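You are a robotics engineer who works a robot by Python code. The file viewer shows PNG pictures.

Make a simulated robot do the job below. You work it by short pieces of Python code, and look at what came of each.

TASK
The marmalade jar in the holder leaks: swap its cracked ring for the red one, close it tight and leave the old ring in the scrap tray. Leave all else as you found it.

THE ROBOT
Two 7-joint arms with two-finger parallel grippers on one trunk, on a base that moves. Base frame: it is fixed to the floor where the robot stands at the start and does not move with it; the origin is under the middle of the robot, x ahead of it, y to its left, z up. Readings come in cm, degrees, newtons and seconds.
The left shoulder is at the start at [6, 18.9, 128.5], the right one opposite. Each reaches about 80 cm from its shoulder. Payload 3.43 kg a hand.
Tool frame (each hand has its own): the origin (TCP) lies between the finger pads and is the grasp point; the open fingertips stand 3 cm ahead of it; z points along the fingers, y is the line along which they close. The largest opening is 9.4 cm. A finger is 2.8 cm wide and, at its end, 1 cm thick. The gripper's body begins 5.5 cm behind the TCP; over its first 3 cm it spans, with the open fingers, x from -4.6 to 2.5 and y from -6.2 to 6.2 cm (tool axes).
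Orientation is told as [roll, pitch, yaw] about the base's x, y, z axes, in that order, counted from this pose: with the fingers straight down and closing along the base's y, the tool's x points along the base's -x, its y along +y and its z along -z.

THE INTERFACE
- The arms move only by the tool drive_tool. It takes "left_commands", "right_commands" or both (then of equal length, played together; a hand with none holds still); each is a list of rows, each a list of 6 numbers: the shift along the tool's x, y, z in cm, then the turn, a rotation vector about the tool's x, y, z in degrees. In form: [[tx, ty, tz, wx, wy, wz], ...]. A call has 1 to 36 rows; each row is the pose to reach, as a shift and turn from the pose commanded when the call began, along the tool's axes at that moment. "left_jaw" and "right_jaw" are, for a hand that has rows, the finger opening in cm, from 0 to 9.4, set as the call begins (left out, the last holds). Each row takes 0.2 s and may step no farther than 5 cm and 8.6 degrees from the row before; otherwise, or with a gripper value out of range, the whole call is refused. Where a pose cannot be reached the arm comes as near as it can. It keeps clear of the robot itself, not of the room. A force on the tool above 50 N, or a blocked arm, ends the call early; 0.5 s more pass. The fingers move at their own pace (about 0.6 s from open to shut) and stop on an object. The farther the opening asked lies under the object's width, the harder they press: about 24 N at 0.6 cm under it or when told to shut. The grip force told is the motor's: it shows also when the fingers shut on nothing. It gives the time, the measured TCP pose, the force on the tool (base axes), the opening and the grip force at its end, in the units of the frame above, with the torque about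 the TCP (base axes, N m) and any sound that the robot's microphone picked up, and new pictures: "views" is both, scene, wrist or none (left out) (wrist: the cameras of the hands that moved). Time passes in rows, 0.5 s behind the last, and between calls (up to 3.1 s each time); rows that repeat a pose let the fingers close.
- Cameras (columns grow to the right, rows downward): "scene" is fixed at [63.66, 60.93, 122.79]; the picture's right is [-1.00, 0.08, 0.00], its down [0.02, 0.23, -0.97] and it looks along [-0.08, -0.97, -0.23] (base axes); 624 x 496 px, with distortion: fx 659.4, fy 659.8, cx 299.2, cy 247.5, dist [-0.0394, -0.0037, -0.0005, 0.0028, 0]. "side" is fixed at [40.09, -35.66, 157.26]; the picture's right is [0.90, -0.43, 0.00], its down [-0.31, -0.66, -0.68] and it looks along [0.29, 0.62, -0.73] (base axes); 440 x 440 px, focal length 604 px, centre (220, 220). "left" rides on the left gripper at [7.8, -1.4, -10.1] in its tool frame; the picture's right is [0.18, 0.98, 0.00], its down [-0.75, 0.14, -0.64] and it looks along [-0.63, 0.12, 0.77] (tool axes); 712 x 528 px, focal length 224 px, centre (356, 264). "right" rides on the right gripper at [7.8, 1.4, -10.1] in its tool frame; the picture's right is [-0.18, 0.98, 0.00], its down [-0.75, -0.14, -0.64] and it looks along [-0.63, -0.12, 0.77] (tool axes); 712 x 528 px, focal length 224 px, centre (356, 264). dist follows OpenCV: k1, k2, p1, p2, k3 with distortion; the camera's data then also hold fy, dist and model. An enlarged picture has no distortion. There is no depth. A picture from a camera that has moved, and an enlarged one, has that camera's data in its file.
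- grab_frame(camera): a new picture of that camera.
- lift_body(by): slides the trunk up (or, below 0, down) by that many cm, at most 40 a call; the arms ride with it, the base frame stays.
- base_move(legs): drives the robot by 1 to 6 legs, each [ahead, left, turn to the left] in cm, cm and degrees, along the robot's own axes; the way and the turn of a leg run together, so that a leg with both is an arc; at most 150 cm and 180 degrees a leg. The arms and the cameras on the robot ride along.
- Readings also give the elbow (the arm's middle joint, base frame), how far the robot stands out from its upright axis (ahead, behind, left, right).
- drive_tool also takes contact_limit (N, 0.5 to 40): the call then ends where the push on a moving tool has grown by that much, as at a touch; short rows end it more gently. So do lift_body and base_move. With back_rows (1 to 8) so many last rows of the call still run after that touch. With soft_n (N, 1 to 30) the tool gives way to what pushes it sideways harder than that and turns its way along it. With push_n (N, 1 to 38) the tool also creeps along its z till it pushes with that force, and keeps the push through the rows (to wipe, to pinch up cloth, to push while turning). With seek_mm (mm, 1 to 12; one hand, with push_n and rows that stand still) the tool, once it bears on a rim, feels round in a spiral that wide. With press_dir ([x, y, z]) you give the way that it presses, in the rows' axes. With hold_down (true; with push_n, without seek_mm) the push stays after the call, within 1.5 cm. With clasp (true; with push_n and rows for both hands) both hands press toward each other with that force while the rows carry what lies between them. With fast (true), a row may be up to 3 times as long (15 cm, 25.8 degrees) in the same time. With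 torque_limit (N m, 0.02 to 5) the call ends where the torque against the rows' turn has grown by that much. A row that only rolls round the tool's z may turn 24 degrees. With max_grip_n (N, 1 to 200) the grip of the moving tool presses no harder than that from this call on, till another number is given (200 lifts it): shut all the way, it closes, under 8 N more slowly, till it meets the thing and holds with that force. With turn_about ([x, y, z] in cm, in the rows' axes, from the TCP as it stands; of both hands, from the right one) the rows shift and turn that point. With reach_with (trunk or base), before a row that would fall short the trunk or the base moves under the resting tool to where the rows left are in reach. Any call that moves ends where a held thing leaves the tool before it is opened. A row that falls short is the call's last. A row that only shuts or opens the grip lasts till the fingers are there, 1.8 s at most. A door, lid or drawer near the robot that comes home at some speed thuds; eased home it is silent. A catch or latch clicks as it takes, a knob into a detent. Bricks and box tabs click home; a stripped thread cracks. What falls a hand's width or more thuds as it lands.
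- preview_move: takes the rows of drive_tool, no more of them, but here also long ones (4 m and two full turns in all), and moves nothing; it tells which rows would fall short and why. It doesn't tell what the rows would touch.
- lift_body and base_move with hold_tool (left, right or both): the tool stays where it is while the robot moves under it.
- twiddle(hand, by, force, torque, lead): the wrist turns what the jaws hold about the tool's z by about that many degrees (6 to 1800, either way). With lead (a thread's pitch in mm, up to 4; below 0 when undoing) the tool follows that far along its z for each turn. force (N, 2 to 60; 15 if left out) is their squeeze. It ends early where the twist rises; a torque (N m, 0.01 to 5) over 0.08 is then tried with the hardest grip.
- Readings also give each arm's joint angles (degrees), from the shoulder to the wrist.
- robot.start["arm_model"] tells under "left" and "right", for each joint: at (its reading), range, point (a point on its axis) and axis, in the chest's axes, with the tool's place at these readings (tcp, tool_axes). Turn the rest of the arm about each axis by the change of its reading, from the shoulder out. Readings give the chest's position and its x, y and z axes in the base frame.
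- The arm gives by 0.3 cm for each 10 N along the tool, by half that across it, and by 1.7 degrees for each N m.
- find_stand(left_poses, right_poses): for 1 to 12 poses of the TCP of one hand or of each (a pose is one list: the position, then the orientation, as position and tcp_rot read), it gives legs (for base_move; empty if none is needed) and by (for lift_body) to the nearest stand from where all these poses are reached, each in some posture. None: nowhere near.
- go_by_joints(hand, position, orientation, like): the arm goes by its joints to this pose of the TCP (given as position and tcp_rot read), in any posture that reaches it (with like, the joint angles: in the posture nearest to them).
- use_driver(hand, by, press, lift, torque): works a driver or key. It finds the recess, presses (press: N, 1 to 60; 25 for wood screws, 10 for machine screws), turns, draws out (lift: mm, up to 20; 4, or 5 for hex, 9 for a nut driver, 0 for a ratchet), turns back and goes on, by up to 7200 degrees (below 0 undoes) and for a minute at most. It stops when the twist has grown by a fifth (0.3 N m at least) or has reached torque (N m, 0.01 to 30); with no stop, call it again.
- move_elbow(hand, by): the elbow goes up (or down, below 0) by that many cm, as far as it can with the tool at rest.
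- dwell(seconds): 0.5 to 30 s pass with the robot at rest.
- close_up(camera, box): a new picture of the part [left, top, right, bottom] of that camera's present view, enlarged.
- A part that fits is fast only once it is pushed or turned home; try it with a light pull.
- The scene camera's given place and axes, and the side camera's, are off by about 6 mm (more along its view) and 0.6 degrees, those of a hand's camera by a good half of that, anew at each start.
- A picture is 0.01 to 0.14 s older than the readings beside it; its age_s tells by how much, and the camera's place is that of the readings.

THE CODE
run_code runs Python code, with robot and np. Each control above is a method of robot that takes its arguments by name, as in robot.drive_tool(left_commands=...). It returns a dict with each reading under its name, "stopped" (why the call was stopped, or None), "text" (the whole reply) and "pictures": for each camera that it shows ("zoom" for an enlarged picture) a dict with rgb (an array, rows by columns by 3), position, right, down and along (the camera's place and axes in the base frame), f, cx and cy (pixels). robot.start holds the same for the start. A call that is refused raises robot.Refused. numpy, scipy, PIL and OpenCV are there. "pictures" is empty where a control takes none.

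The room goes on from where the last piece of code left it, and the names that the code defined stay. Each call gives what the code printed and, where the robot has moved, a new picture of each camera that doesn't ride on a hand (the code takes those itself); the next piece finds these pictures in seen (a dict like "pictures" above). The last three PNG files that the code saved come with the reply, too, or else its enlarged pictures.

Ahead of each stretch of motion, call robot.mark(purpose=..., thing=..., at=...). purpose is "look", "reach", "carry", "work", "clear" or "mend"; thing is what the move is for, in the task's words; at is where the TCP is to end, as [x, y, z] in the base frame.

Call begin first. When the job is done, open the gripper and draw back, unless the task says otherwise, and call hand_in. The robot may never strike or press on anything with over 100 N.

Request:
begin()

```text
The code runs in /workdir/runs/start0.
time: 0.0
left_position: [42.8, 15.93, 116.01]
left_tcp_rot: [0.0, 0.1, 0.0]
left_ft_force: [0.7, 0.2, -0.8]
left_moment: [-0.02, 0.01, -0.01]
left_opening: 9.42
left_grasp_force: 0.0
left_joint angles: [-4.7, 22.0, 7.8, 110.4, 0.0, 39.8, 4.7]
left_elbow: [22.89, 17.37, 155.16]
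right_position: [30.88, -16.54, 110.01]
right_tcp_rot: [0.0, 0.1, -0.1]
right_ft_force: [0.7, 1.2, 0.8]
right_moment: [0.01, 0.0, 0.03]
right_opening: 9.4
right_grasp_force: 0.2
right_joint angles: [-5.4, 2.0, 34.3, 124.7, 0.0, 19.0, 5.4]
right_elbow: [18.51, -17.61, 155.12]
trunk travel left (down, up): [-85.7, 13.3]
robot x, y, heading: [0.06, -0.19, 0.0]
stands out: [47.5, 23.0, 25.9, 26.0]
chest position: [0.19, 0.0, 128.42]
chest axes: [[1.0, 0.0, -0.0013], [0.0, 1.0, 0.0], [0.0013, 0.0, 1.0]]
at 0 s; pictures: scene, side
```

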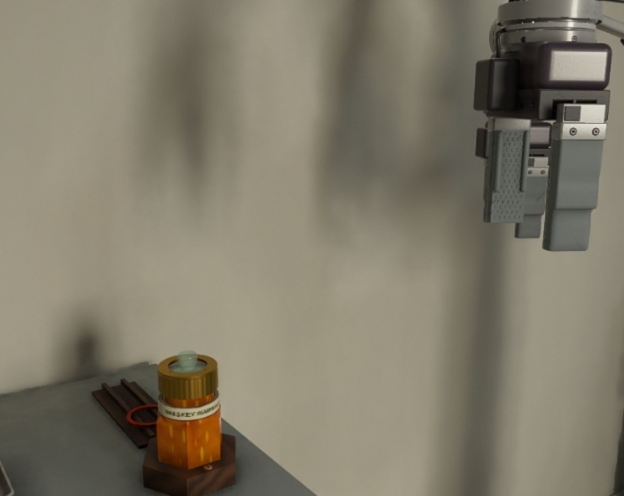

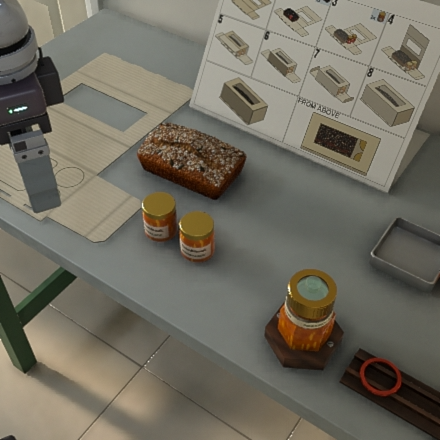

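```python
from PIL import Image
import json
print(robot.start.keys())
print(robot.start['arm_model'])
def sv(p,name):
    Image.fromarray(p['rgb']).save(name)
a=robot.close_up(camera='scene',box=[110,335,270,495])
b=robot.close_up(camera='side',box=[255,255,375,375])
c=robot.close_up(camera='side',box=[320,320,440,440])
for n,r in zip('abc',(a,b,c)):
    p=r['pictures']['zoom']; print(p['rgb'].shape,{k:v for k,v in p.items() if k!='rgb'}); sv(p,n+'.png')
```

```text
dict_keys(['stopped', 'text', 'time', 'left_position', 'left_tcp_rot', 'left_ft_force', 'left_moment', 'left_opening', 'left_grasp_force', 'left_joint angles', 'left_elbow', 'right_position', 'right_tcp_rot', 'right_ft_force', 'right_moment', 'right_opening', 'right_grasp_force', 'right_joint angles', 'right_elbow', 'trunk travel left (down, up)', 'robot x, y, heading', 'stands out', 'chest position', 'chest axes', 'pictures', 'arm_model'])
{'left': {'at': [-4.68, 22.0, 7.76, 110.44, -0.01, 39.79, 4.68], 'range': [[-129.0, 129.0], [-18.0, 155.0], [-26.0, 95.0], [2.0, 147.0], [-164.0, 164.0], [-115.0, 55.0], [-172.0, 172.0]], 'point': [[5.85, 18.89, -9.95], [5.84, 18.89, 0.05], [11.75, 18.4, 14.77], [22.59, 17.51, 26.85], [30.77, 16.85, 22.43], [42.52, 15.89, 8.32], [42.53, 15.89, 1.32]], 'axis': [[-0.0013, 0.0, 1.0], [0.0815, 0.9967, 0.0001], [0.0815, 0.9967, 0.0001], [0.0815, 0.9967, 0.0001], [-0.639, 0.0522, 0.7674], [0.0816, 0.9967, 0.0002], [-0.0016, 0.0, 1.0]], 'slides': [False, False, False, False, False, False, False], 'tcp': [42.56, 15.89, -12.18], 'tool_axes': [[-1.0, 0.0, -0.0016], [0.0, 1.0, 0.0], [0.0016, 0.0, -1.0]]}, 'right': {'at': [-5.36, 1.96, 34.33, 124.72, -0.04, 18.98, 5.39], 'range': [[-129.0, 129.0], [-18.0, 155.0], [-26.0, 95.0], [2.0, 147.0], [-164.0, 164.0], [-115.0, 55.0], [-172.0,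 172.0]], 'point': [[5.85, -18.88, -9.95], [5.84, -18.88, 0.05], [6.36, -18.83, 15.92], [18.48, -17.69, 26.68], [24.56, -17.12, 19.63], [30.55, -16.56, 2.24], [30.56, -16.56, -4.76]], 'axis': [[0.0013, 0.0, -1.0], [-0.0934, 0.9956, -0.0001], [-0.0934, 0.9956, -0.0001], [-0.0934, 0.9956, -0.0001], [0.3253, 0.0304, -0.9451], [-0.094, 0.9956, -0.0004], [0.0015, -0.0002, -1.0]], 'slides': [False, False, False, False, False, False, False], 'tcp': [30.58, -16.57, -18.26], 'tool_axes': [[-1.0, 0.0, -0.0015], [0.0, 1.0, -0.0002], [0.0015, -0.0002, -1.0]]}}
(497, 624, 3) {'position': array([ 63.66,  60.93, 122.79]), 'right': array([-0.997 ,  0.0771,  0.    ]), 'down': array([ 0.0174,  0.2253, -0.9741]), 'along': array([-0.0751, -0.9712, -0.2259]), 'f': 2013.7, 'cx': 649.4, 'cy': -267.5, 'age_s': 0.025}
(440, 440, 3) {'position': array([ 40.09, -35.66, 157.26]), 'right': array([ 0.9027, -0.4303,  0.    ]), 'down': array([-0.3142, -0.6592, -0.6832]), 'along': array([ 0.294 ,  0.6167, -0.7303]), 'f': 2216.3, 'cx': -128.3, 'cy': -128.3, 'age_s': 0.029}
(440, 440, 3) {'position': array([ 40.09, -35.66, 157.26]), 'right': array([ 0.9027, -0.4303,  0.    ]), 'down': array([-0.3142, -0.6592, -0.6832]), 'along': array([ 0.294 ,  0.6167, -0.7303]), 'f': 2216.3, 'cx': -366.7, 'cy': -366.7, 'age_s': 0.029}
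at 0 s; pictures: a.png, b.png, c.png
```

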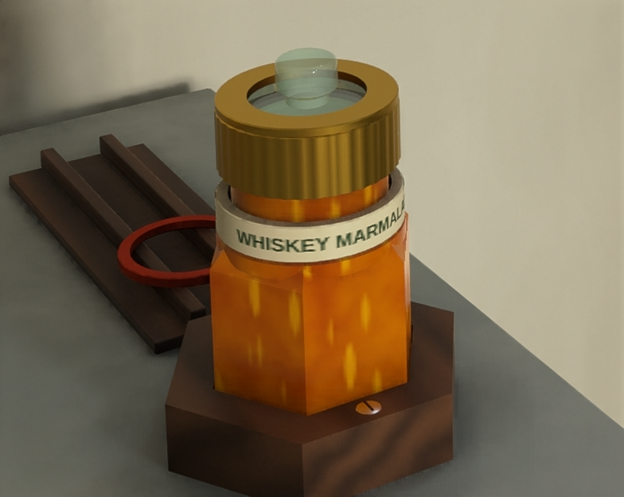

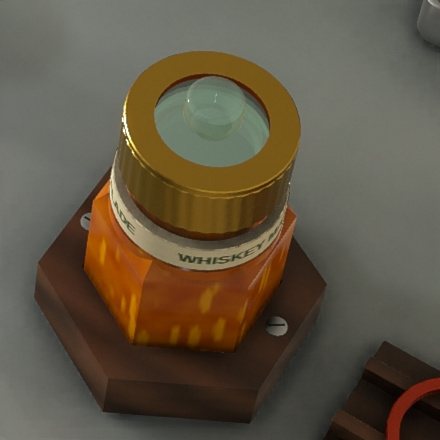

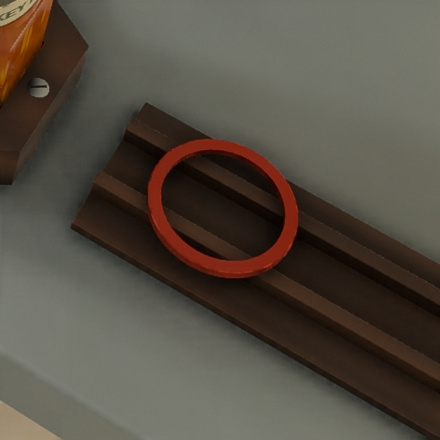

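```python
for n in ('left','right'):
    r=robot.grab_frame(camera=n); p=r['pictures'][n]; sv(p,n+'.png'); print({k:v for k,v in p.items() if k!='rgb'})
for n in ('scene','side'):
    p=robot.start['pictures'][n];print({k:v for k,v in p.items() if k!='rgb'})
```

```text
{'position': array([ 34.99,  14.55, 126.06]), 'right': array([-1.836e-01,  9.830e-01,  3.000e-04]), 'down': array([0.7545, 0.1407, 0.6412]), 'along': array([ 0.6302,  0.1179, -0.7674]), 'f': 223.7, 'cx': 356.0, 'cy': 264.0, 'age_s': 0.025}
{'position': array([ 23.18, -15.  , 120.1 ]), 'right': array([ 1.845e-01,  9.828e-01, -1.000e-04]), 'down': array([ 0.7546, -0.1416,  0.6409]), 'along': array([ 0.6298, -0.1182, -0.7676]), 'f': 223.7, 'cx': 356.0, 'cy': 264.0, 'age_s': 0.048}
{'position': array([ 63.66,  60.93, 122.79]), 'right': array([-0.997 ,  0.0771,  0.    ]), 'down': array([ 0.0174,  0.2253, -0.9741]), 'along': array([-0.0751, -0.9712, -0.2259]), 'f': 659.4, 'cx': 299.2, 'cy': 247.5, 'fy': 659.8, 'dist': array([-0.0394, -0.0037, -0.0005,  0.0028,  0.    ]), 'model': 'radial', 'age_s': 0.025}
{'position': array([ 40.09, -35.66, 157.26]), 'right': array([ 0.9027, -0.4303,  0.    ]), 'down': array([-0.3142, -0.6592, -0.6832]), 'along': array([ 0.294 ,  0.6167, -0.7303]), 'f': 604.4, 'cx': 220.0, 'cy': 220.0, 'age_s': 0.029}
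at 0 s; pictures: left.png, right.png
```

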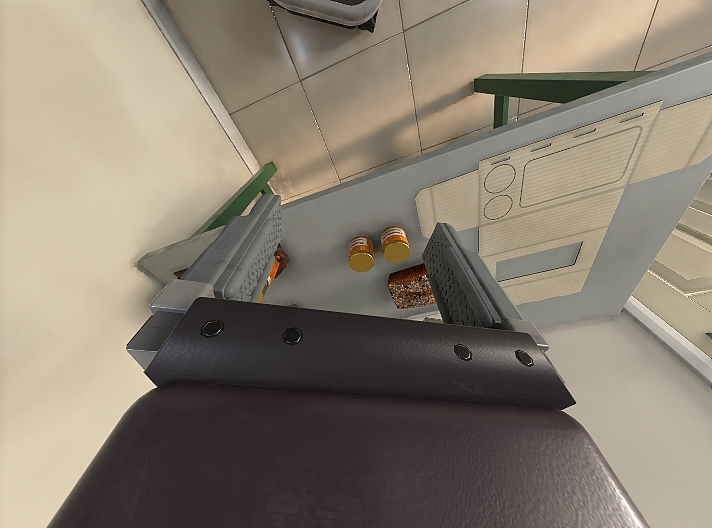

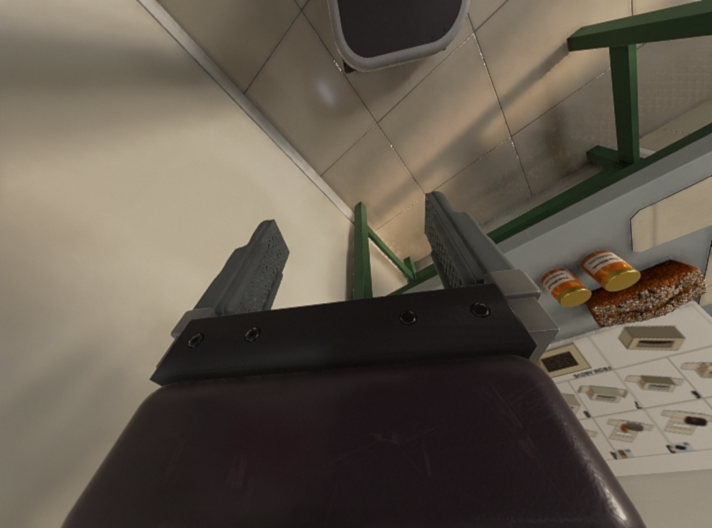

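```python
import cv2
def ray(p,u,v):
    if 'dist' in p:
        K=np.array([[p['f'],0,p['cx']],[0,p['fy'],p['cy']],[0,0,1]])
        x,y=cv2.undistortPoints(np.array([[[u,v]]],float),K,np.array(p['dist']))[0,0]
    else:
        x=(u-p['cx'])/p['f'];y=(v-p['cy'])/p['f']
    d=np.array(p['along'])+x*np.array(p['right'])+y*np.array(p['down'])
    return np.array(p['position'],float),d/np.linalg.norm(d)
def tri(*rs):
    A=np.zeros((3,3));b=np.zeros(3)
    for o,d in rs:
        M=np.eye(3)-np.outer(d,d);A+=M;b+=M@o
    X=np.linalg.solve(A,b)
    return X.round(2),[round(float(np.linalg.norm(np.cross(X-o,d))),2) for o,d in rs]
def atz(p,u,v,z):
    o,d=ray(p,u,v);return o+d*(z-o[2])/d[2]
def proj(p,X):
    X=np.atleast_2d(X)-np.array(p['position'])
    z=X@np.array(p['along']);x=X@np.array(p['right'])/z;y=X@np.array(p['down'])/z
    if 'dist' in p:
        k1,k2,p1,p2,k3=p['dist'];r2=x*x+y*y;s=1+k1*r2+k2*r2*r2
        x,y=x*s+2*p1*x*y+p2*(r2+2*x*x),y*s+p1*(r2+2*y*y)+2*p2*x*y
    return np.stack([p['cx']+p['f']*x,p['cy']+p.get('fy',p['f'])*y],1)
pa,pb,pc=[r['pictures']['zoom'] for r in (a,b,c)]
print('band top',tri(ray(pa,307,92),ray(pb,211.5,122)))
print('knob top',tri(ray(pa,306,58),ray(pb,214,99)))
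print('ring',tri(ray(pa,186,246),ray(pc,224,206)))
print('screw',tri(ray(pa,369,407),ray(pb,87,221)))
print('rack corner',tri(ray(pa,156,344),ray(pc,147,103)))
def zoom(cam,box,name=None,scale=1):
    p=robot.close_up(camera=cam,box=box)['pictures']['zoom']
    if name:
        im=Image.fromarray(p['rgb'])
        if scale!=1: im=im.resize((int(im.width*scale),int(im.height*scale)),Image.LANCZOS)
        im.save(name)
    return p
z1=zoom('scene',[145,342,235,414],'a.png',1.6)
z2=zoom('side',[276,262,348,334],'b.png',2)
z3=zoom('side',[350,205,440,295],'c.png',2)
```

```text
band top (array([ 6.987e+01, -5.000e-02,  9.692e+01]), [0.1, 0.1])
knob top (array([6.985e+01, 2.000e-02, 9.811e+01]), [0.1, 0.1])
ring (array([75.57, -9.83, 86.68]), [0.17, 0.17])
screw (array([67.88,  3.45, 87.7 ]), [0.2, 0.2])
rack corner (array([75.99, -4.74, 85.57]), [0.11, 0.11])
at 0 s; pictures: a.png, b.png, c.png
```

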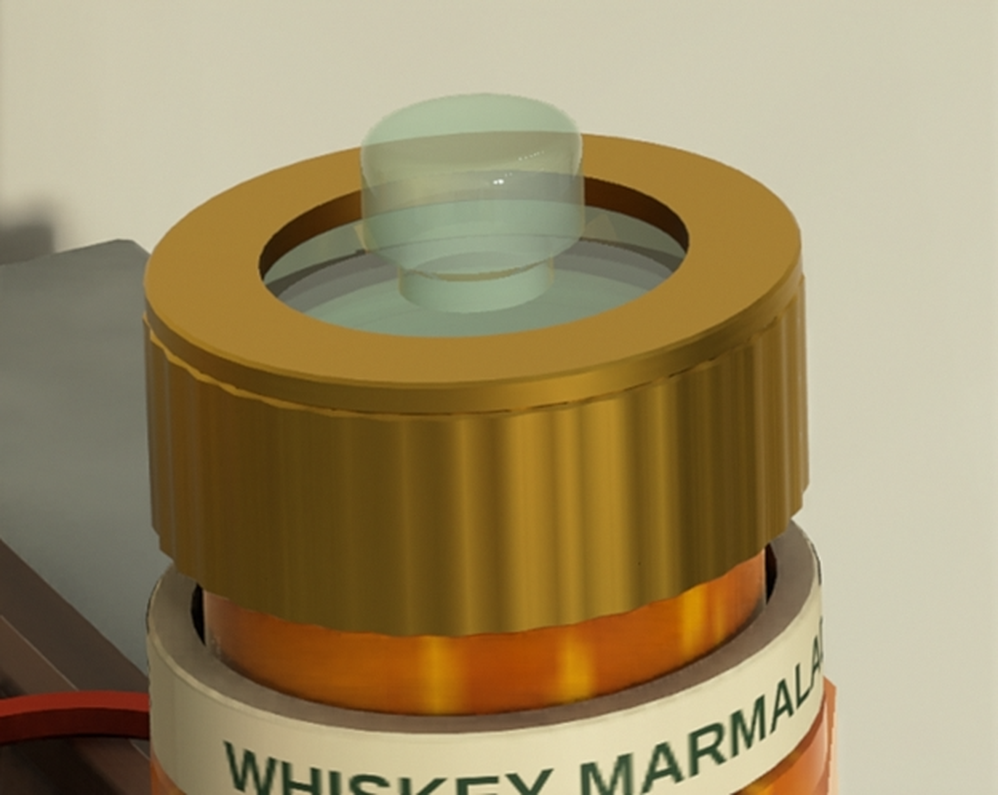

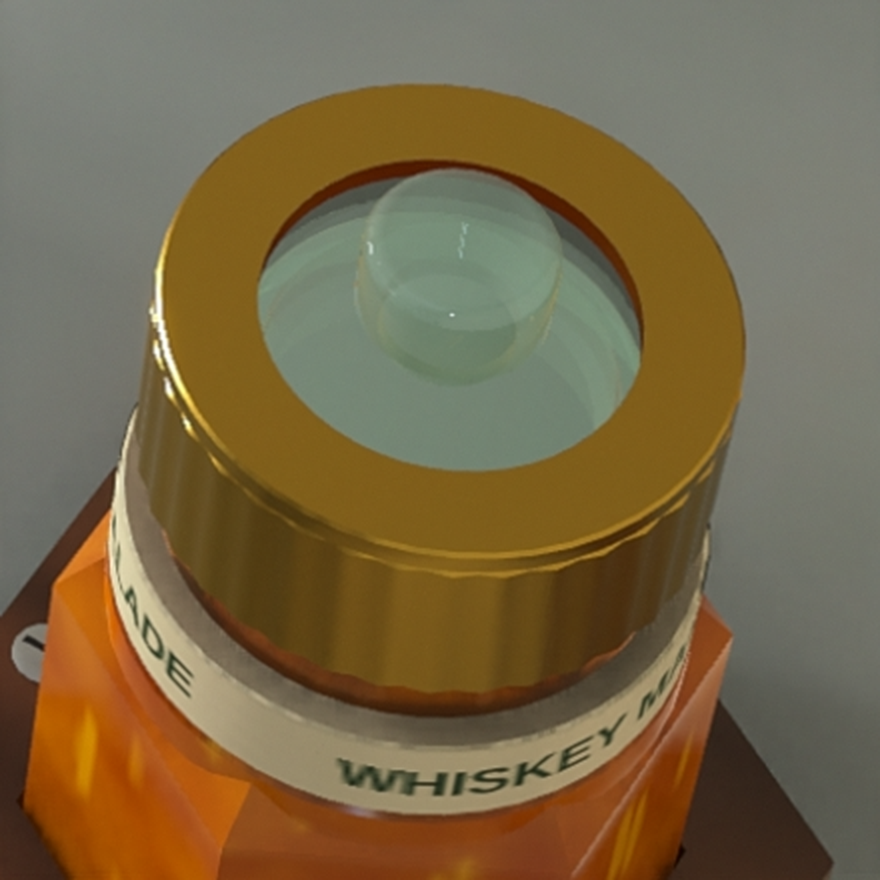

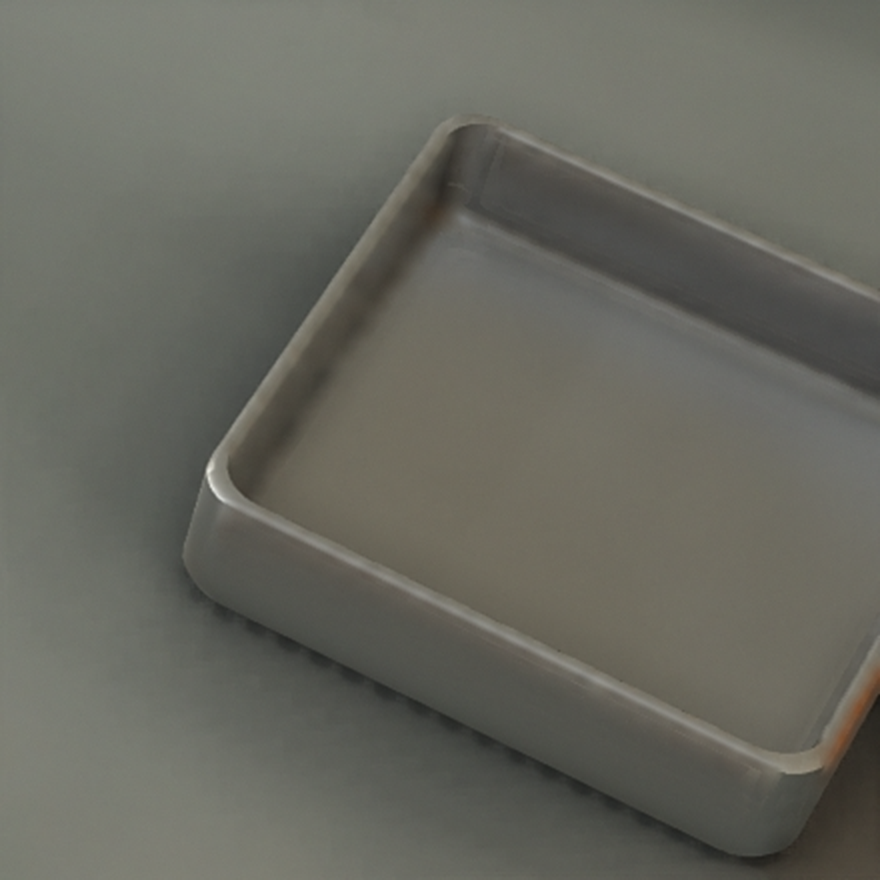

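```python
np.set_printoptions(suppress=True,precision=2)
S=robot.start['pictures']['side'];SC=robot.start['pictures']['scene']
print('holder bottom',tri(ray(pa,167,470),ray(pb,327,285)))
for n,uv in dict(edge1=(0,226),edge2=(340,436),j1=(159,232),j2=(197,252),board1=(390,192),board2=(190,106),board3=(428,162),cake=(217,200)).items(): print(n,atz(S,*uv,85.2))
for uv in [(210,470),(465,115),(820,775)]: print('tray rim',atz(z3,uv[0]/2,uv[1]/2,88))
for uv in [(185,570),(770,858)]: print('tray foot',atz(z3,uv[0]/2,uv[1]/2,85.2))
for uv in [(147,103),(72,225),(440,262),(440,432)]: print('rack',atz(pc,*uv,85.57))
for uv in [(10,177),(140,145),(156,344)]: print('rack sc',atz(pa,*uv,85.57))
for uv in [(40,152),(53,149),(99,138),(112,135)]: print('rail sc',atz(pa,*uv,86.35))
for uv in [(134,119),(127,131),(102,172),(95,184),(440,290),(440,365)]: print('rail side',atz(pc,*uv,86.35))
for uv in [(150,362),(0,394),(316,495)]: print('table sc',atz(SC,*uv,85.2))
def fitcirc(P):
    P=np.array(P)[:,:2];A=np.c_[2*P,np.ones(len(P))];s=np.linalg.lstsq(A,(P**2).sum(1),rcond=None)[0]
    r=np.sqrt(s[2]+s[0]**2+s[1]**2);return s[:2],round(r,3),(np.linalg.norm(P-s[:2],axis=1)-r).std().round(3)
print('band out',fitcirc([atz(z2,u/2,v/2,96.92) for u,v in [(430,84),(745,345),(470,555),(162,290),(250,140),(650,165),(680,480),(250,470)]]))
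print('band in',fitcirc([atz(z2,u/2,v/2,96.92) for u,v in [(440,159),(645,335),(470,471),(257,300)]]))
print('knob',fitcirc([atz(z2,u/2,v/2,98.11) for u,v in [(460,168),(563,255),(460,325),(360,250)]]))
print('ring o',fitcirc([atz(pc,u,v,86.68) for u,v in [(210,139),(299,212),(235,274),(148,197)]]))
print('ring i',fitcirc([atz(pc,u,v,86.68) for u,v in [(212,150),(285,212),(235,262),(162,197)]]))
print(z1['f'],z2['f'])
# top view
def topview(p,z,x0,x1,y0,y1,s):
    xs=np.arange(x1,x0,-1/s);ys=np.arange(y1,y0,-1/s)
    Y,X=np.meshgrid(ys,xs);uv=proj(p,np.c_[X.ravel(),Y.ravel(),np.full(X.size,z)]).astype(np.float32)
    return cv2.remap(p['rgb'],uv[:,0].reshape(X.shape),uv[:,1].reshape(X.shape),cv2.INTER_CUBIC)
Image.fromarray(topview(S,85.2,30,120,-40,60,9)).save('a.png')
print(robot.find_stand(left_poses=[[69.9,0,97,0,0,0],[69.9,0,106,0,0,0]],right_poses=[[69.9,0,97,0,0,0],[75.6,-9.8,88,0,0,0],[80,-18,88,0,0,0],[91,2,93,0,0,0]]))
```

```text
holder bottom (array([75.73, -0.8 , 83.39]), [0.55, 0.55])
edge1 [36.4 39.3 85.2]
edge2 [ 66.78 -13.79  85.2 ]
j1 [59.14 27.02 85.2 ]
j2 [62.94 20.58 85.2 ]
board1 [98.1  18.61 85.2 ]
board2 [77.05 55.68 85.2 ]
board3 [108.91  22.    85.2 ]
cake [70.63 29.57 85.2 ]
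tray rim [85.47  6.99 88.  ]
tray rim [93.55 11.41 88.  ]
tray rim [90.12 -1.64 88.  ]
tray foot [85.76  7.2  85.2 ]
tray foot [90.46 -1.18 85.2 ]
rack [75.86 -4.75 85.57]
rack [70.63 -7.73 85.57]
rack [ 81.47 -14.47  85.57]
rack [ 77.48 -19.32  85.57]
rack sc [ 84.37 -18.92  85.57]
rack sc [ 79.47 -21.7   85.57]
rack sc [76.11 -4.83 85.57]
rail sc [ 83.23 -19.59  86.35]
rail sc [ 82.74 -19.85  86.35]
rail sc [ 81.01 -20.83  86.35]
rail sc [ 80.51 -21.09  86.35]
rail side [74.66 -5.44 86.35]
rail side [74.15 -5.75 86.35]
rail side [72.41 -6.75 86.35]
rail side [71.92 -7.04 86.35]
rail side [ 80.34 -15.53  86.35]
rail side [ 78.58 -17.67  86.35]
table sc [ 78.36 -29.25  85.2 ]
table sc [ 96.42 -19.78  85.2 ]
table sc [57.73  4.93 85.2 ]
band out (array([69.84, -0.01]), np.float64(2.93), np.float64(0.022))
band in (array([69.83,  0.02]), np.float64(1.956), np.float64(0.003))
knob (array([69.77, -0.03]), np.float64(1.001), np.float64(0.014))
ring o (array([75.38, -9.8 ]), np.float64(2.616), np.float64(0.001))
ring i (array([75.38, -9.8 ]), np.float64(2.149), np.float64(0.021))
4489.9 3693.8
{'stopped': None, 'text': 'legs: [[37.5, 7.5, 0.0]]\nby: -10.0', 'legs': [[37.5, 7.5, 0.0]], 'by': -10.0, 'pictures': {}}
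at 0 s; pictures: scene, side, a.png
```

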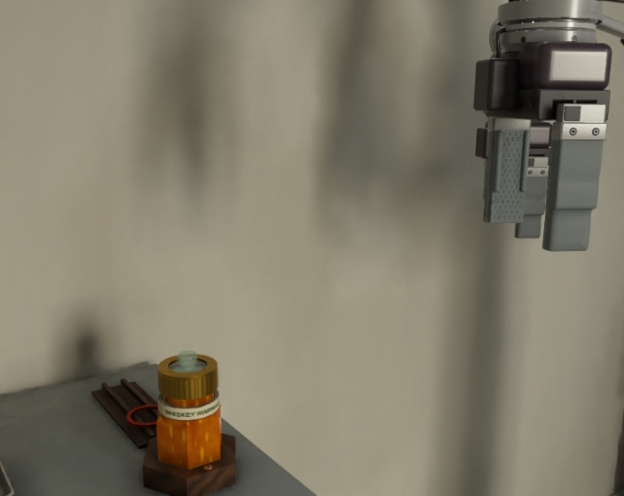

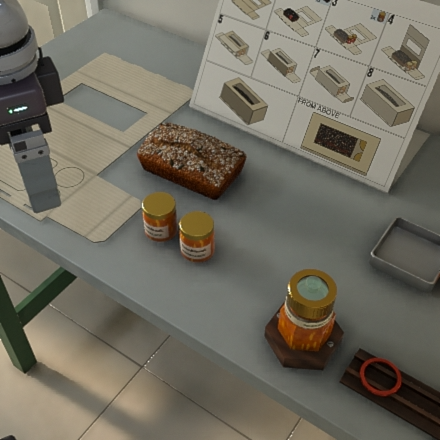

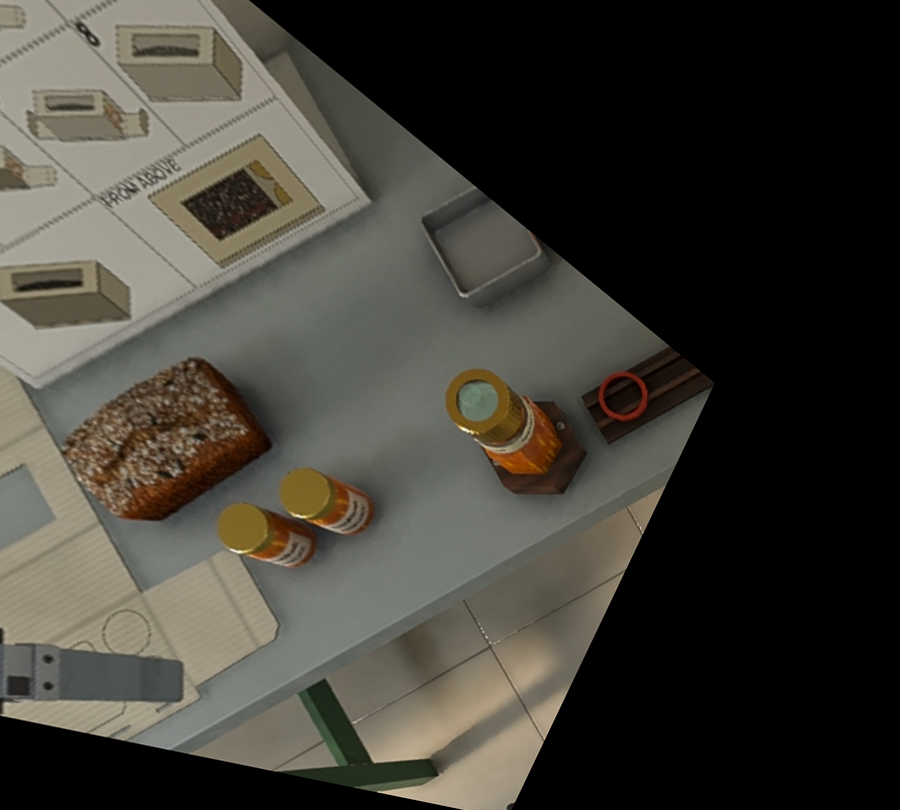

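```python
N=np.array([np.cos(np.radians(30)),np.sin(np.radians(30)),0]);L=np.array([-N[1],N[0],0])
def uv(P): return np.array([np.dot(P,N),np.dot(P,L),P[2]])
def xy(u,v,z): return u*N+v*L+np.array([0,0,z])
R0=robot.grab_frame(camera='right')['pictures']['right'];L0=robot.grab_frame(camera='left')['pictures']['left']
for n,q in dict(wall1=(160,3),wall2=(354,213),legR=(361,203),legL=(570,42),baseA=(352,68),baseB=(440,50),baseC=(468,5),baseD=(330,5)).items(): 
    print(n,atz(R0,*q,0),uv(atz(R0,*q,0)),atz(R0,*q,25))
for n,q in dict(wall1=(165,3),wall2=(258,165),legR=(270,163),legL=(476,84)).items(): print(n,uv(atz(L0,*q,0)))
for n,q in dict(corner=(137,263),edge=(400,163),edge2=(700,60)).items(): print(n,uv(atz(L0,*q,85.2)))
print(uv(atz(S,25,368,0)))
print(xy(25,-35,0))
```

```text
wall1 [ -9.5  -79.52   0.  ] [-47.99 -64.12   0.  ] [ -2.69 -66.09  25.  ]
wall2 [ 83.13 -27.45   0.  ] [ 58.27 -65.34   0.  ] [ 70.65 -24.86  25.  ]
legR [ 77.75 -22.34   0.  ] [ 56.16 -58.22   0.  ] [ 66.39 -20.81  25.  ]
legL [28.09 67.35  0.  ] [58.01 44.28  0.  ] [27.07 50.21 25.  ]
baseA [ 20.05 -16.06   0.  ] [  9.33 -23.93   0.  ] [ 20.7  -15.84  25.  ]
baseB [21.2 18.6  0. ] [27.66  5.51  0.  ] [21.61 11.61 25.  ]
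baseC [11.13 27.78  0.  ] [23.53 18.5   0.  ] [13.64 18.88 25.  ]
baseD [  2.07 -20.45   0.  ] [ -8.43 -18.74   0.  ] [  6.47 -19.31  25.  ]
wall1 [ -5.97 -64.79   0.  ]
wall2 [ 54.21 -66.42   0.  ]
legR [ 55.48 -59.78   0.  ]
legL [57.29 44.07  0.  ]
corner [ 52.21 -65.09  85.2 ]
edge [50.85 -1.5  85.2 ]
edge2 [51.36 39.55 85.2 ]
[57.68 45.71  0.  ]
[ 39.15 -17.81   0.  ]
at 0 s; pictures: none, as the robot has not moved
```

```python
robot.mark(purpose='reach',thing='screw band of the marmalade jar',at=[66.4,0.8,110])
r=robot.base_move(legs=[[30.55,-8.37,30]])
print(r['text'])
R1=robot.grab_frame(camera='right')['pictures']['right'];sv(R1,'a.png');print({k:v for k,v in R1.items() if k!='rgb'})
```

```text
time: 2.8
left_position: [60.17, 35.22, 116.15]
left_tcp_rot: [-0.1, 0.0, 30.2]
left_ft_force: [-0.3, 0.1, 0.6]
left_moment: [-0.02, -0.01, -0.01]
left_opening: 9.42
left_grasp_force: 0.0
left_joint angles: [-4.7, 22.0, 7.7, 110.4, 0.0, 39.9, 4.7]
left_elbow: [42.44, 26.79, 155.05]
right_position: [66.27, 1.27, 110.03]
right_tcp_rot: [0.1, 0.1, 30.2]
right_ft_force: [0.2, 0.3, -0.4]
right_moment: [0.0, -0.05, 0.01]
right_opening: 9.4
right_grasp_force: 0.0
right_joint angles: [-5.4, 1.9, 34.3, 124.7, 0.0, 19.1, 5.4]
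right_elbow: [56.38, -5.75, 155.19]
trunk travel left (down, up): [-85.7, 13.3]
robot x, y, heading: [31.55, -0.16, 30.3]
stands out: [47.4, 25.3, 26.6, 26.0]
chest position: [31.51, 0.21, 128.35]
chest axes: [[0.8635, 0.5044, -0.0011], [-0.5044, 0.8635, 0.0], [0.001, 0.0006, 1.0]]
{'position': array([ 58.74,  -1.18, 120.16]), 'right': array([-0.34,  0.94, -0.  ]), 'down': array([0.72, 0.26, 0.64]), 'along': array([ 0.6 ,  0.22, -0.77]), 'f': 223.7, 'cx': 356.0, 'cy': 264.0, 'age_s': 0.038}
at 3 s; pictures: scene, side, a.png
```

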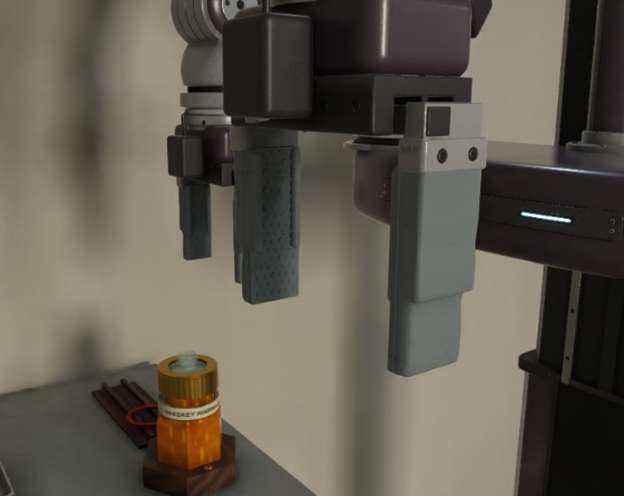

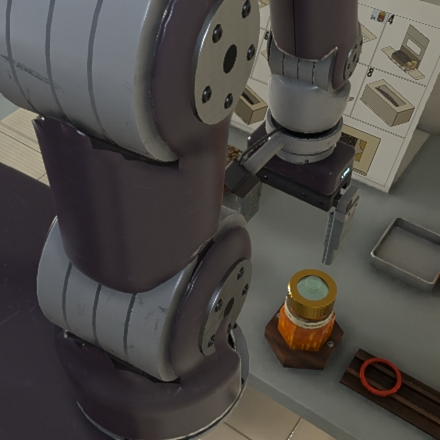

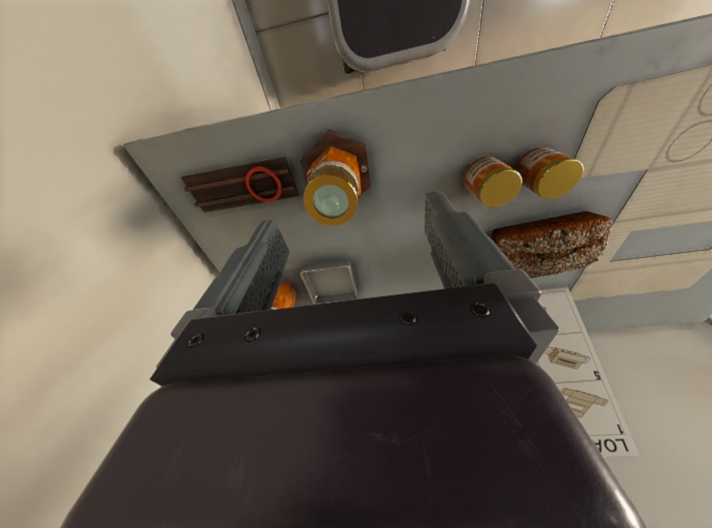

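```python
h1=zoom('right',[272,155,392,244],'a.png',1.4)
h2=zoom('right',[255,240,375,329],'b.png',1)
h3=zoom('right',[175,130,305,226],'c.png',1.4)
print(h1['rgb'].shape,h1['f'])
```

```text
(528, 712, 3) 1327.1
at 3 s; pictures: a.png, b.png, c.png
```

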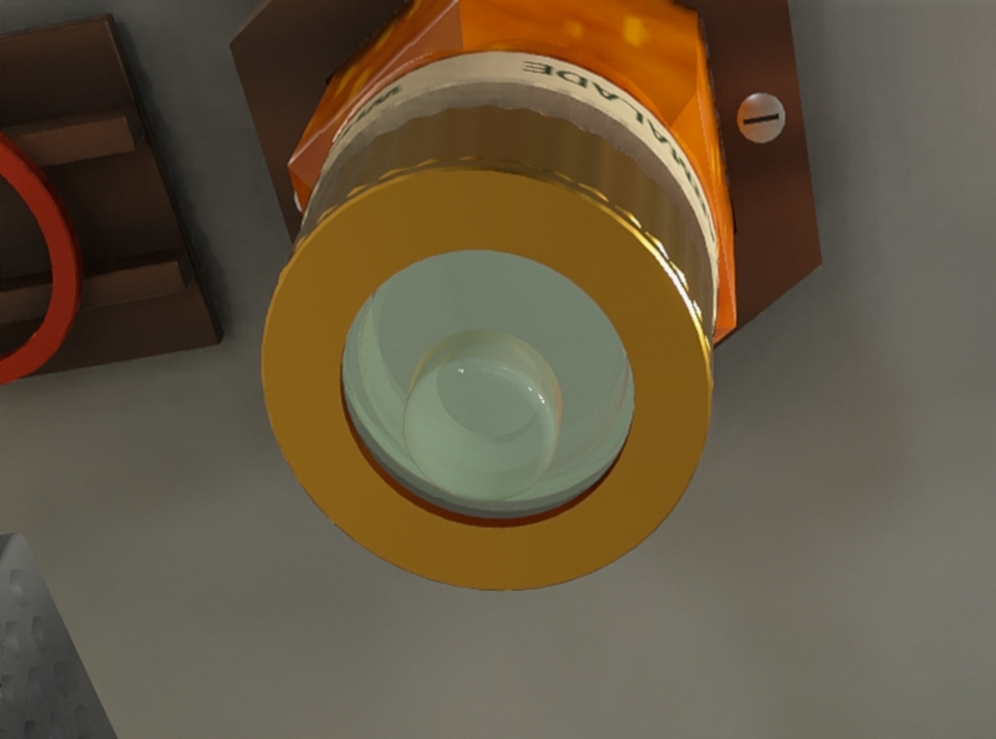

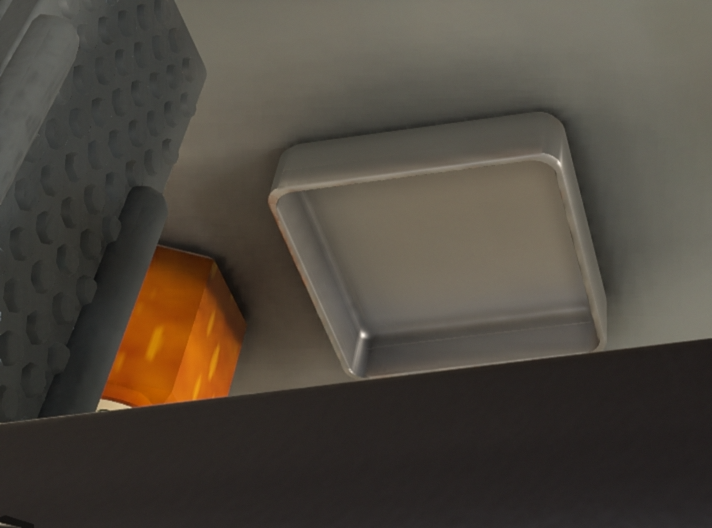

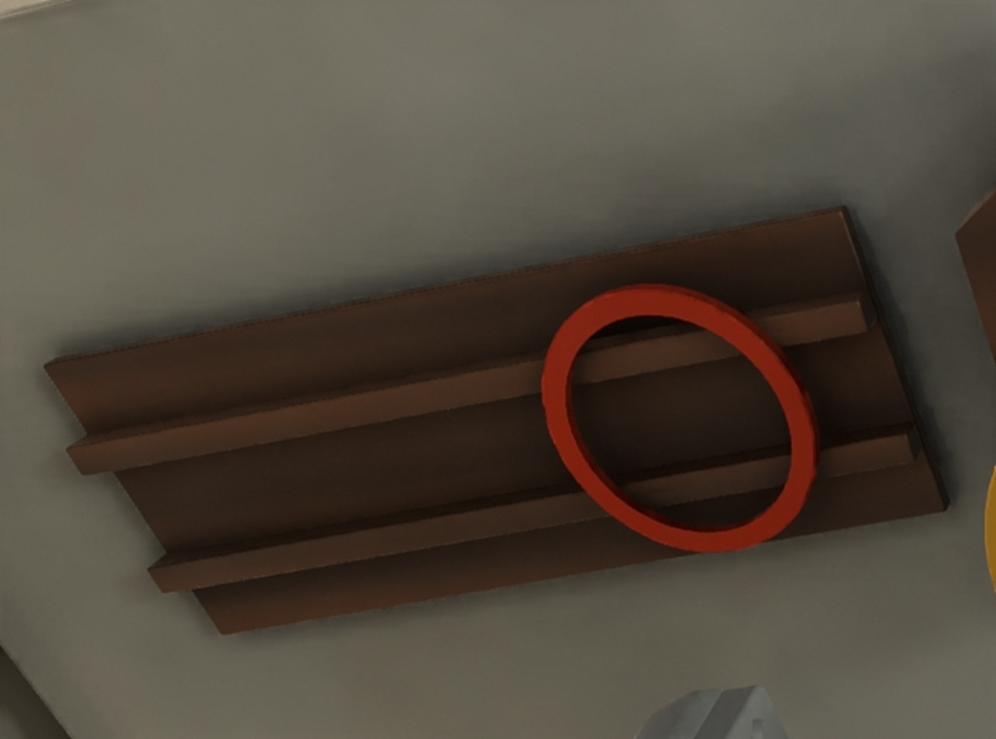

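```python
print('band in',fitcirc([atz(h1,u/1.4,v/1.4,96.92) for u,v in [(478,250),(634,395),(495,527),(341,380)]]))
print('band out',fitcirc([atz(h1,u/1.4,v/1.4,96.92) for u,v in [(470,170),(710,390),(500,590),(263,365)]]))
print('ring',fitcirc([atz(h3,u/1.4,v/1.4,86.68) for u,v in [(650,290),(813,450),(718,552),(542,385)]]))
for q in [(272,198),(555,158),(603,345),(355,378)]: print('tray rim',uv(atz(h2,*q,88)))
for q in [(160,244),(213,260),(246,320)]: print('jar2',uv(atz(h2,*q,85.2)))
f1=zoom('scene',[160,215,270,302],'a.png',1.5)
f2=zoom('side',[295,195,370,270],'b.png',2)
f3=zoom('right',[225,150,485,343],'c.png',1.5)
st1=r
```

```text
band in (array([69.67, -0.24]), np.float64(1.939), np.float64(0.003))
band out (array([69.68, -0.24]), np.float64(2.942), np.float64(0.006))
ring (array([ 75.27, -10.09]), np.float64(2.585), np.float64(0.009))
tray rim [ 77.14 -46.18  88.  ]
tray rim [ 77.1  -36.72  88.  ]
tray rim [ 86.14 -36.79  88.  ]
tray rim [ 86.3  -46.16  88.  ]
jar2 [ 80.92 -52.36  85.2 ]
jar2 [ 82.05 -50.74  85.2 ]
jar2 [ 85.38 -50.67  85.2 ]
at 3 s; pictures: a.png, b.png, c.png
```

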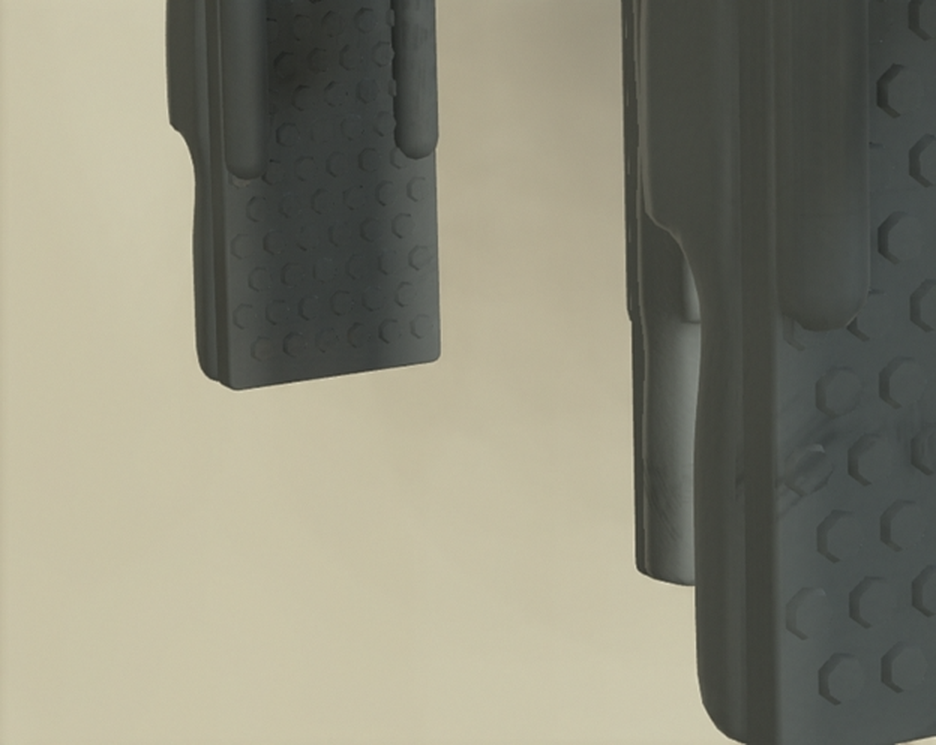

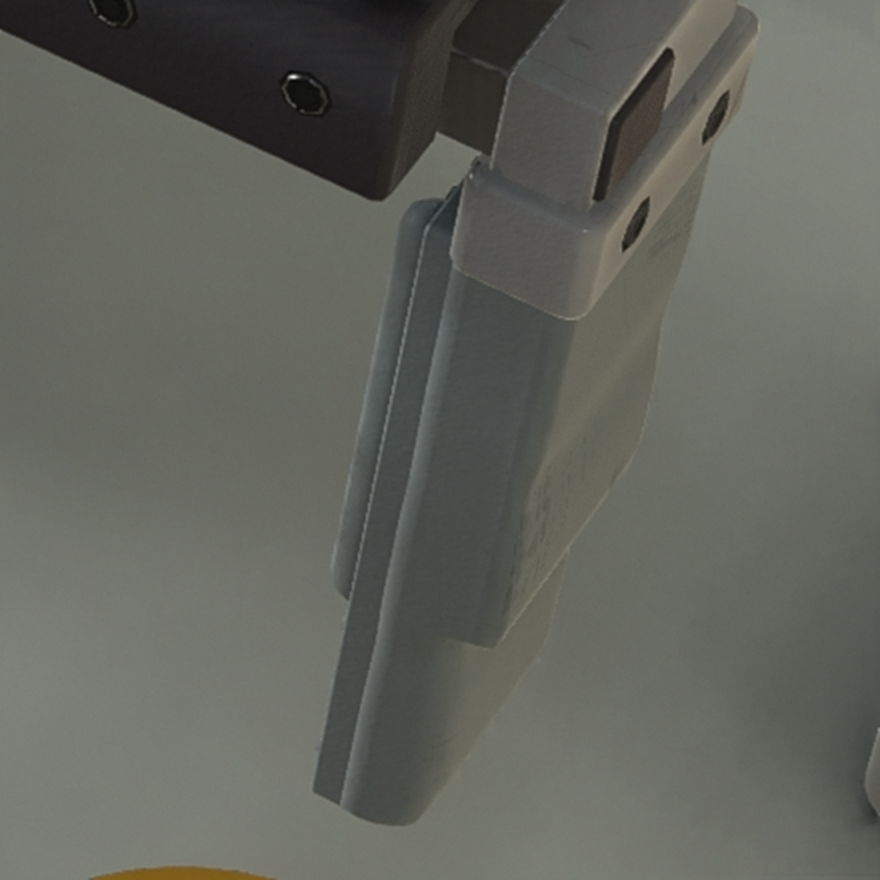

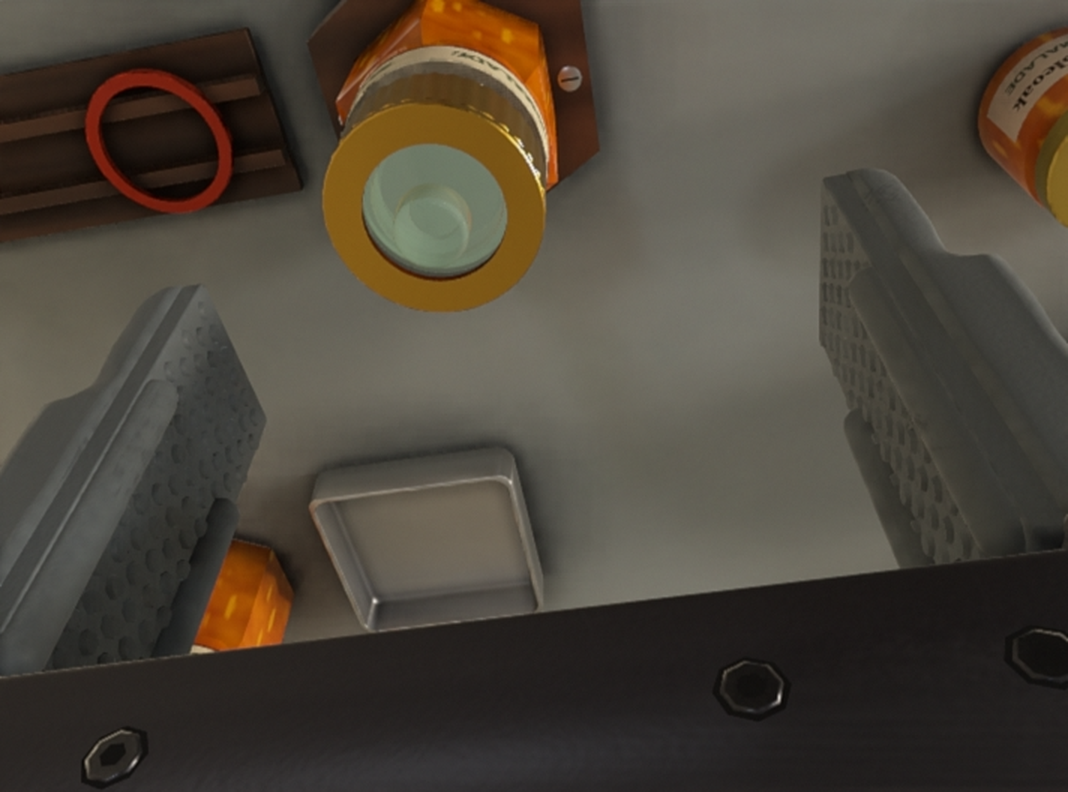

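```python
from scipy.spatial.transform import Rotation as Rot
from scipy.optimize import least_squares
R00=np.diag([-1.,1,-1])
def Rm(rpy): return Rot.from_euler('xyz',rpy,degrees=True).as_matrix()@R00
def pose(st,h): return np.array(st[h+'_position'],float),Rm(st[h+'_tcp_rot'])
P,Rr=pose(st1,'right')
for s in (-1,1):
  for x in (-1.4,1.4):
    X=P+Rr@np.array([x,s*4.7,3]);print(s,x,proj(f1,X)*1.5,proj(f2,X)*2,proj(f3,X)*1.5)
# observations: (camera name, picture, pixel, point name)
obs=[]
def tip(st,h,sx,sy): return ('tip',pose(st,h),st[h+'_opening'],sx,sy)
obs+=[('scene',f1,(232/1.5,391/1.5),tip(st1,'right',-1,-1)),('scene',f1,(441/1.5,361/1.5),tip(st1,'right',1,-1)),('scene',f1,(637/1.5,573/1.5),tip(st1,'right',-1,1)),
('side',f2,(313/2,792/2),tip(st1,'right',1,-1)),
('right',f3,(201/1.5,285/1.5),tip(st1,'right',1,-1)),('right',f3,(267/1.5,419/1.5),tip(st1,'right',-1,-1)),('right',f3,(823/1.5,178/1.5),tip(st1,'right',1,1)),('right',f3,(820/1.5,341/1.5),tip(st1,'right',-1,1))]
obs+=[('scene',pa,(369,407),'screw'),('side',pb,(88,221),'screw'),('right',h1,(761/1.4,118/1.4),'screw'),
('scene',pa,(156,344),'rackA'),('side',pc,(147,103),'rackA'),('right',h3,(945/1.4,511/1.4),'rackA'),
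('side',pc,(72,225),'rackB'),('right',h3,(842/1.4,209/1.4),'rackB'),
('scene',pa,(10,177),'rackC'),('right',h3,(222/1.4,634/1.4),'rackC'),
('scene',pa,(40,152),'railC'),('right',h3,(163/1.4,594/1.4),'railC')]
circ=[('right',h1,[(u/1.4,v/1.4) for u,v in [(478,250),(634,395),(495,527),(341,380)]],'bandin'),
('side',z2,[(u/2,v/2) for u,v in [(440,159),(645,335),(470,471),(257,300)]],'bandin'),
('scene',z1,[(u/1.6,v/1.6) for u,v in [(259,267),(690,240),(450,338),(590,179),(350,192)]],'bandin'),
('right',h1,[(u/1.4,v/1.4) for u,v in [(470,170),(710,390),(500,590),(263,365)]],'bandout'),
('side',z2,[(u/2,v/2) for u,v in [(430,84),(745,345),(470,553),(250,140),(650,165)]],'bandout'),
('scene',z1,[(u/1.6,v/1.6) for u,v in [(147,280),(800,238),(440,383),(600,136),(340,151)]],'bandout')]
def corr(p,e):
    q=dict(p);M=np.array([p['right'],p['down'],p['along']]).T
    q['position']=np.array(p['position'])+M@e[:3];M2=M@Rot.from_rotvec(np.radians(e[3:])).as_matrix()
    q['right'],q['down'],q['along']=M2.T;return q
cams=['scene','side','right'];sig={'scene':[.4,.4,.6,.4,.4,.4],'side':[.4,.4,.6,.4,.4,.4],'right':[.2,.2,.3,.22,.22,.22]}
pts0={'screw':[67.88,3.45,87.7],'rackA':[76,-4.74,85.57],'rackB':[70.63,-7.73,85.57],'rackC':[84.37,-18.92,85.57],'railC':[83.2,-19.6,86.35],'band':[69.8,0,96.9]}
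def solve():
    names=list(pts0)
    def unpack(x):
        E={c:x[6*i:6*i+6] for i,c in enumerate(cams)};k=6*len(cams)
        Pn={n:x[k+3*i:k+3+3*i] for i,n in enumerate(names)};return E,Pn,x[k+3*len(names):]
    def res(x):
        E,Pn,(ri,ro,w,dz,dy)=unpack(x);o=[]
        for c in cams:o+=list(E[c]/np.array(sig[c]))
        o+=[(w-1.4)/.1,(dz-3)/.1,dy/.1,(Pn['rackA'][2]-Pn['rackB'][2])/.02,(Pn['rackA'][2]-Pn['rackC'][2])/.02]
        for c,p,q,n in obs:
            if isinstance(n,tuple): X=n[1][0]+n[1][1]@np.array([n[3]*w,n[4]*(n[2]/2+dy),dz])
            else: X=Pn[n]
            pp=corr(p,E[c]);o+=list((proj(pp,X)[0]-q)/p['f']*((X-pp['position'])@pp['along'])/.04)
        for c,p,qs,n in circ:
            for q in qs: o.append((np.linalg.norm(atz(corr(p,E[c]),*q,Pn['band'][2])-Pn['band'])-(ri if n=='bandin' else ro))/.04)
        return np.array(o)
    x0=np.r_[np.zeros(6*len(cams)),np.concatenate([pts0[n] for n in names]),1.95,2.94,1.4,3,0]
    s=least_squares(res,x0);C=np.linalg.inv(s.jac.T@s.jac)
    E,Pn,ex=unpack(s.x);print(E,Pn,ex,'cost',s.cost,len(s.fun),np.abs(s.fun).max(),'sd',unpack(np.sqrt(np.diag(C)))[1]['band'],sep='\n');return E,Pn
E,Pn=solve()
```

```text
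-1 -1.4 [[226.71 389.26]] [[450.24 598.56]] [[284.28 432.22]]
-1 1.4 [[444.47 355.8 ]] [[309.46 791.21]] [[222.41 297.28]]
1 -1.4 [[624.79 574.23]] [[-408.04  188.15]] [[814.34 352.54]]
1 1.4 [[860.14 531.53]] [[-561.3   361.06]] [[815.83 196.34]]
{'scene': array([-0.25,  0.36, -0.81,  0.44,  0.27, -0.31]), 'side': array([-0.09, -0.  ,  0.74, -0.06,  0.22, -0.15]), 'right': array([ 0.07,  0.17,  0.34, -0.09,  0.14, -0.17])}
{'screw': array([67.98,  3.4 , 87.62]), 'rackA': array([76.05, -4.7 , 85.53]), 'rackB': array([70.87, -7.62, 85.53]), 'rackC': array([ 84.32, -19.13,  85.53]), 'railC': array([ 83.19, -19.86,  86.27]), 'band': array([69.95, -0.02, 96.94])}
[1.93 2.91 1.37 2.97 0.09]
cost
13.864831269706016
90
1.6032949843367006
sd
[0.04 0.04 0.13]
at 3 s; pictures: none, as the robot has not moved
```

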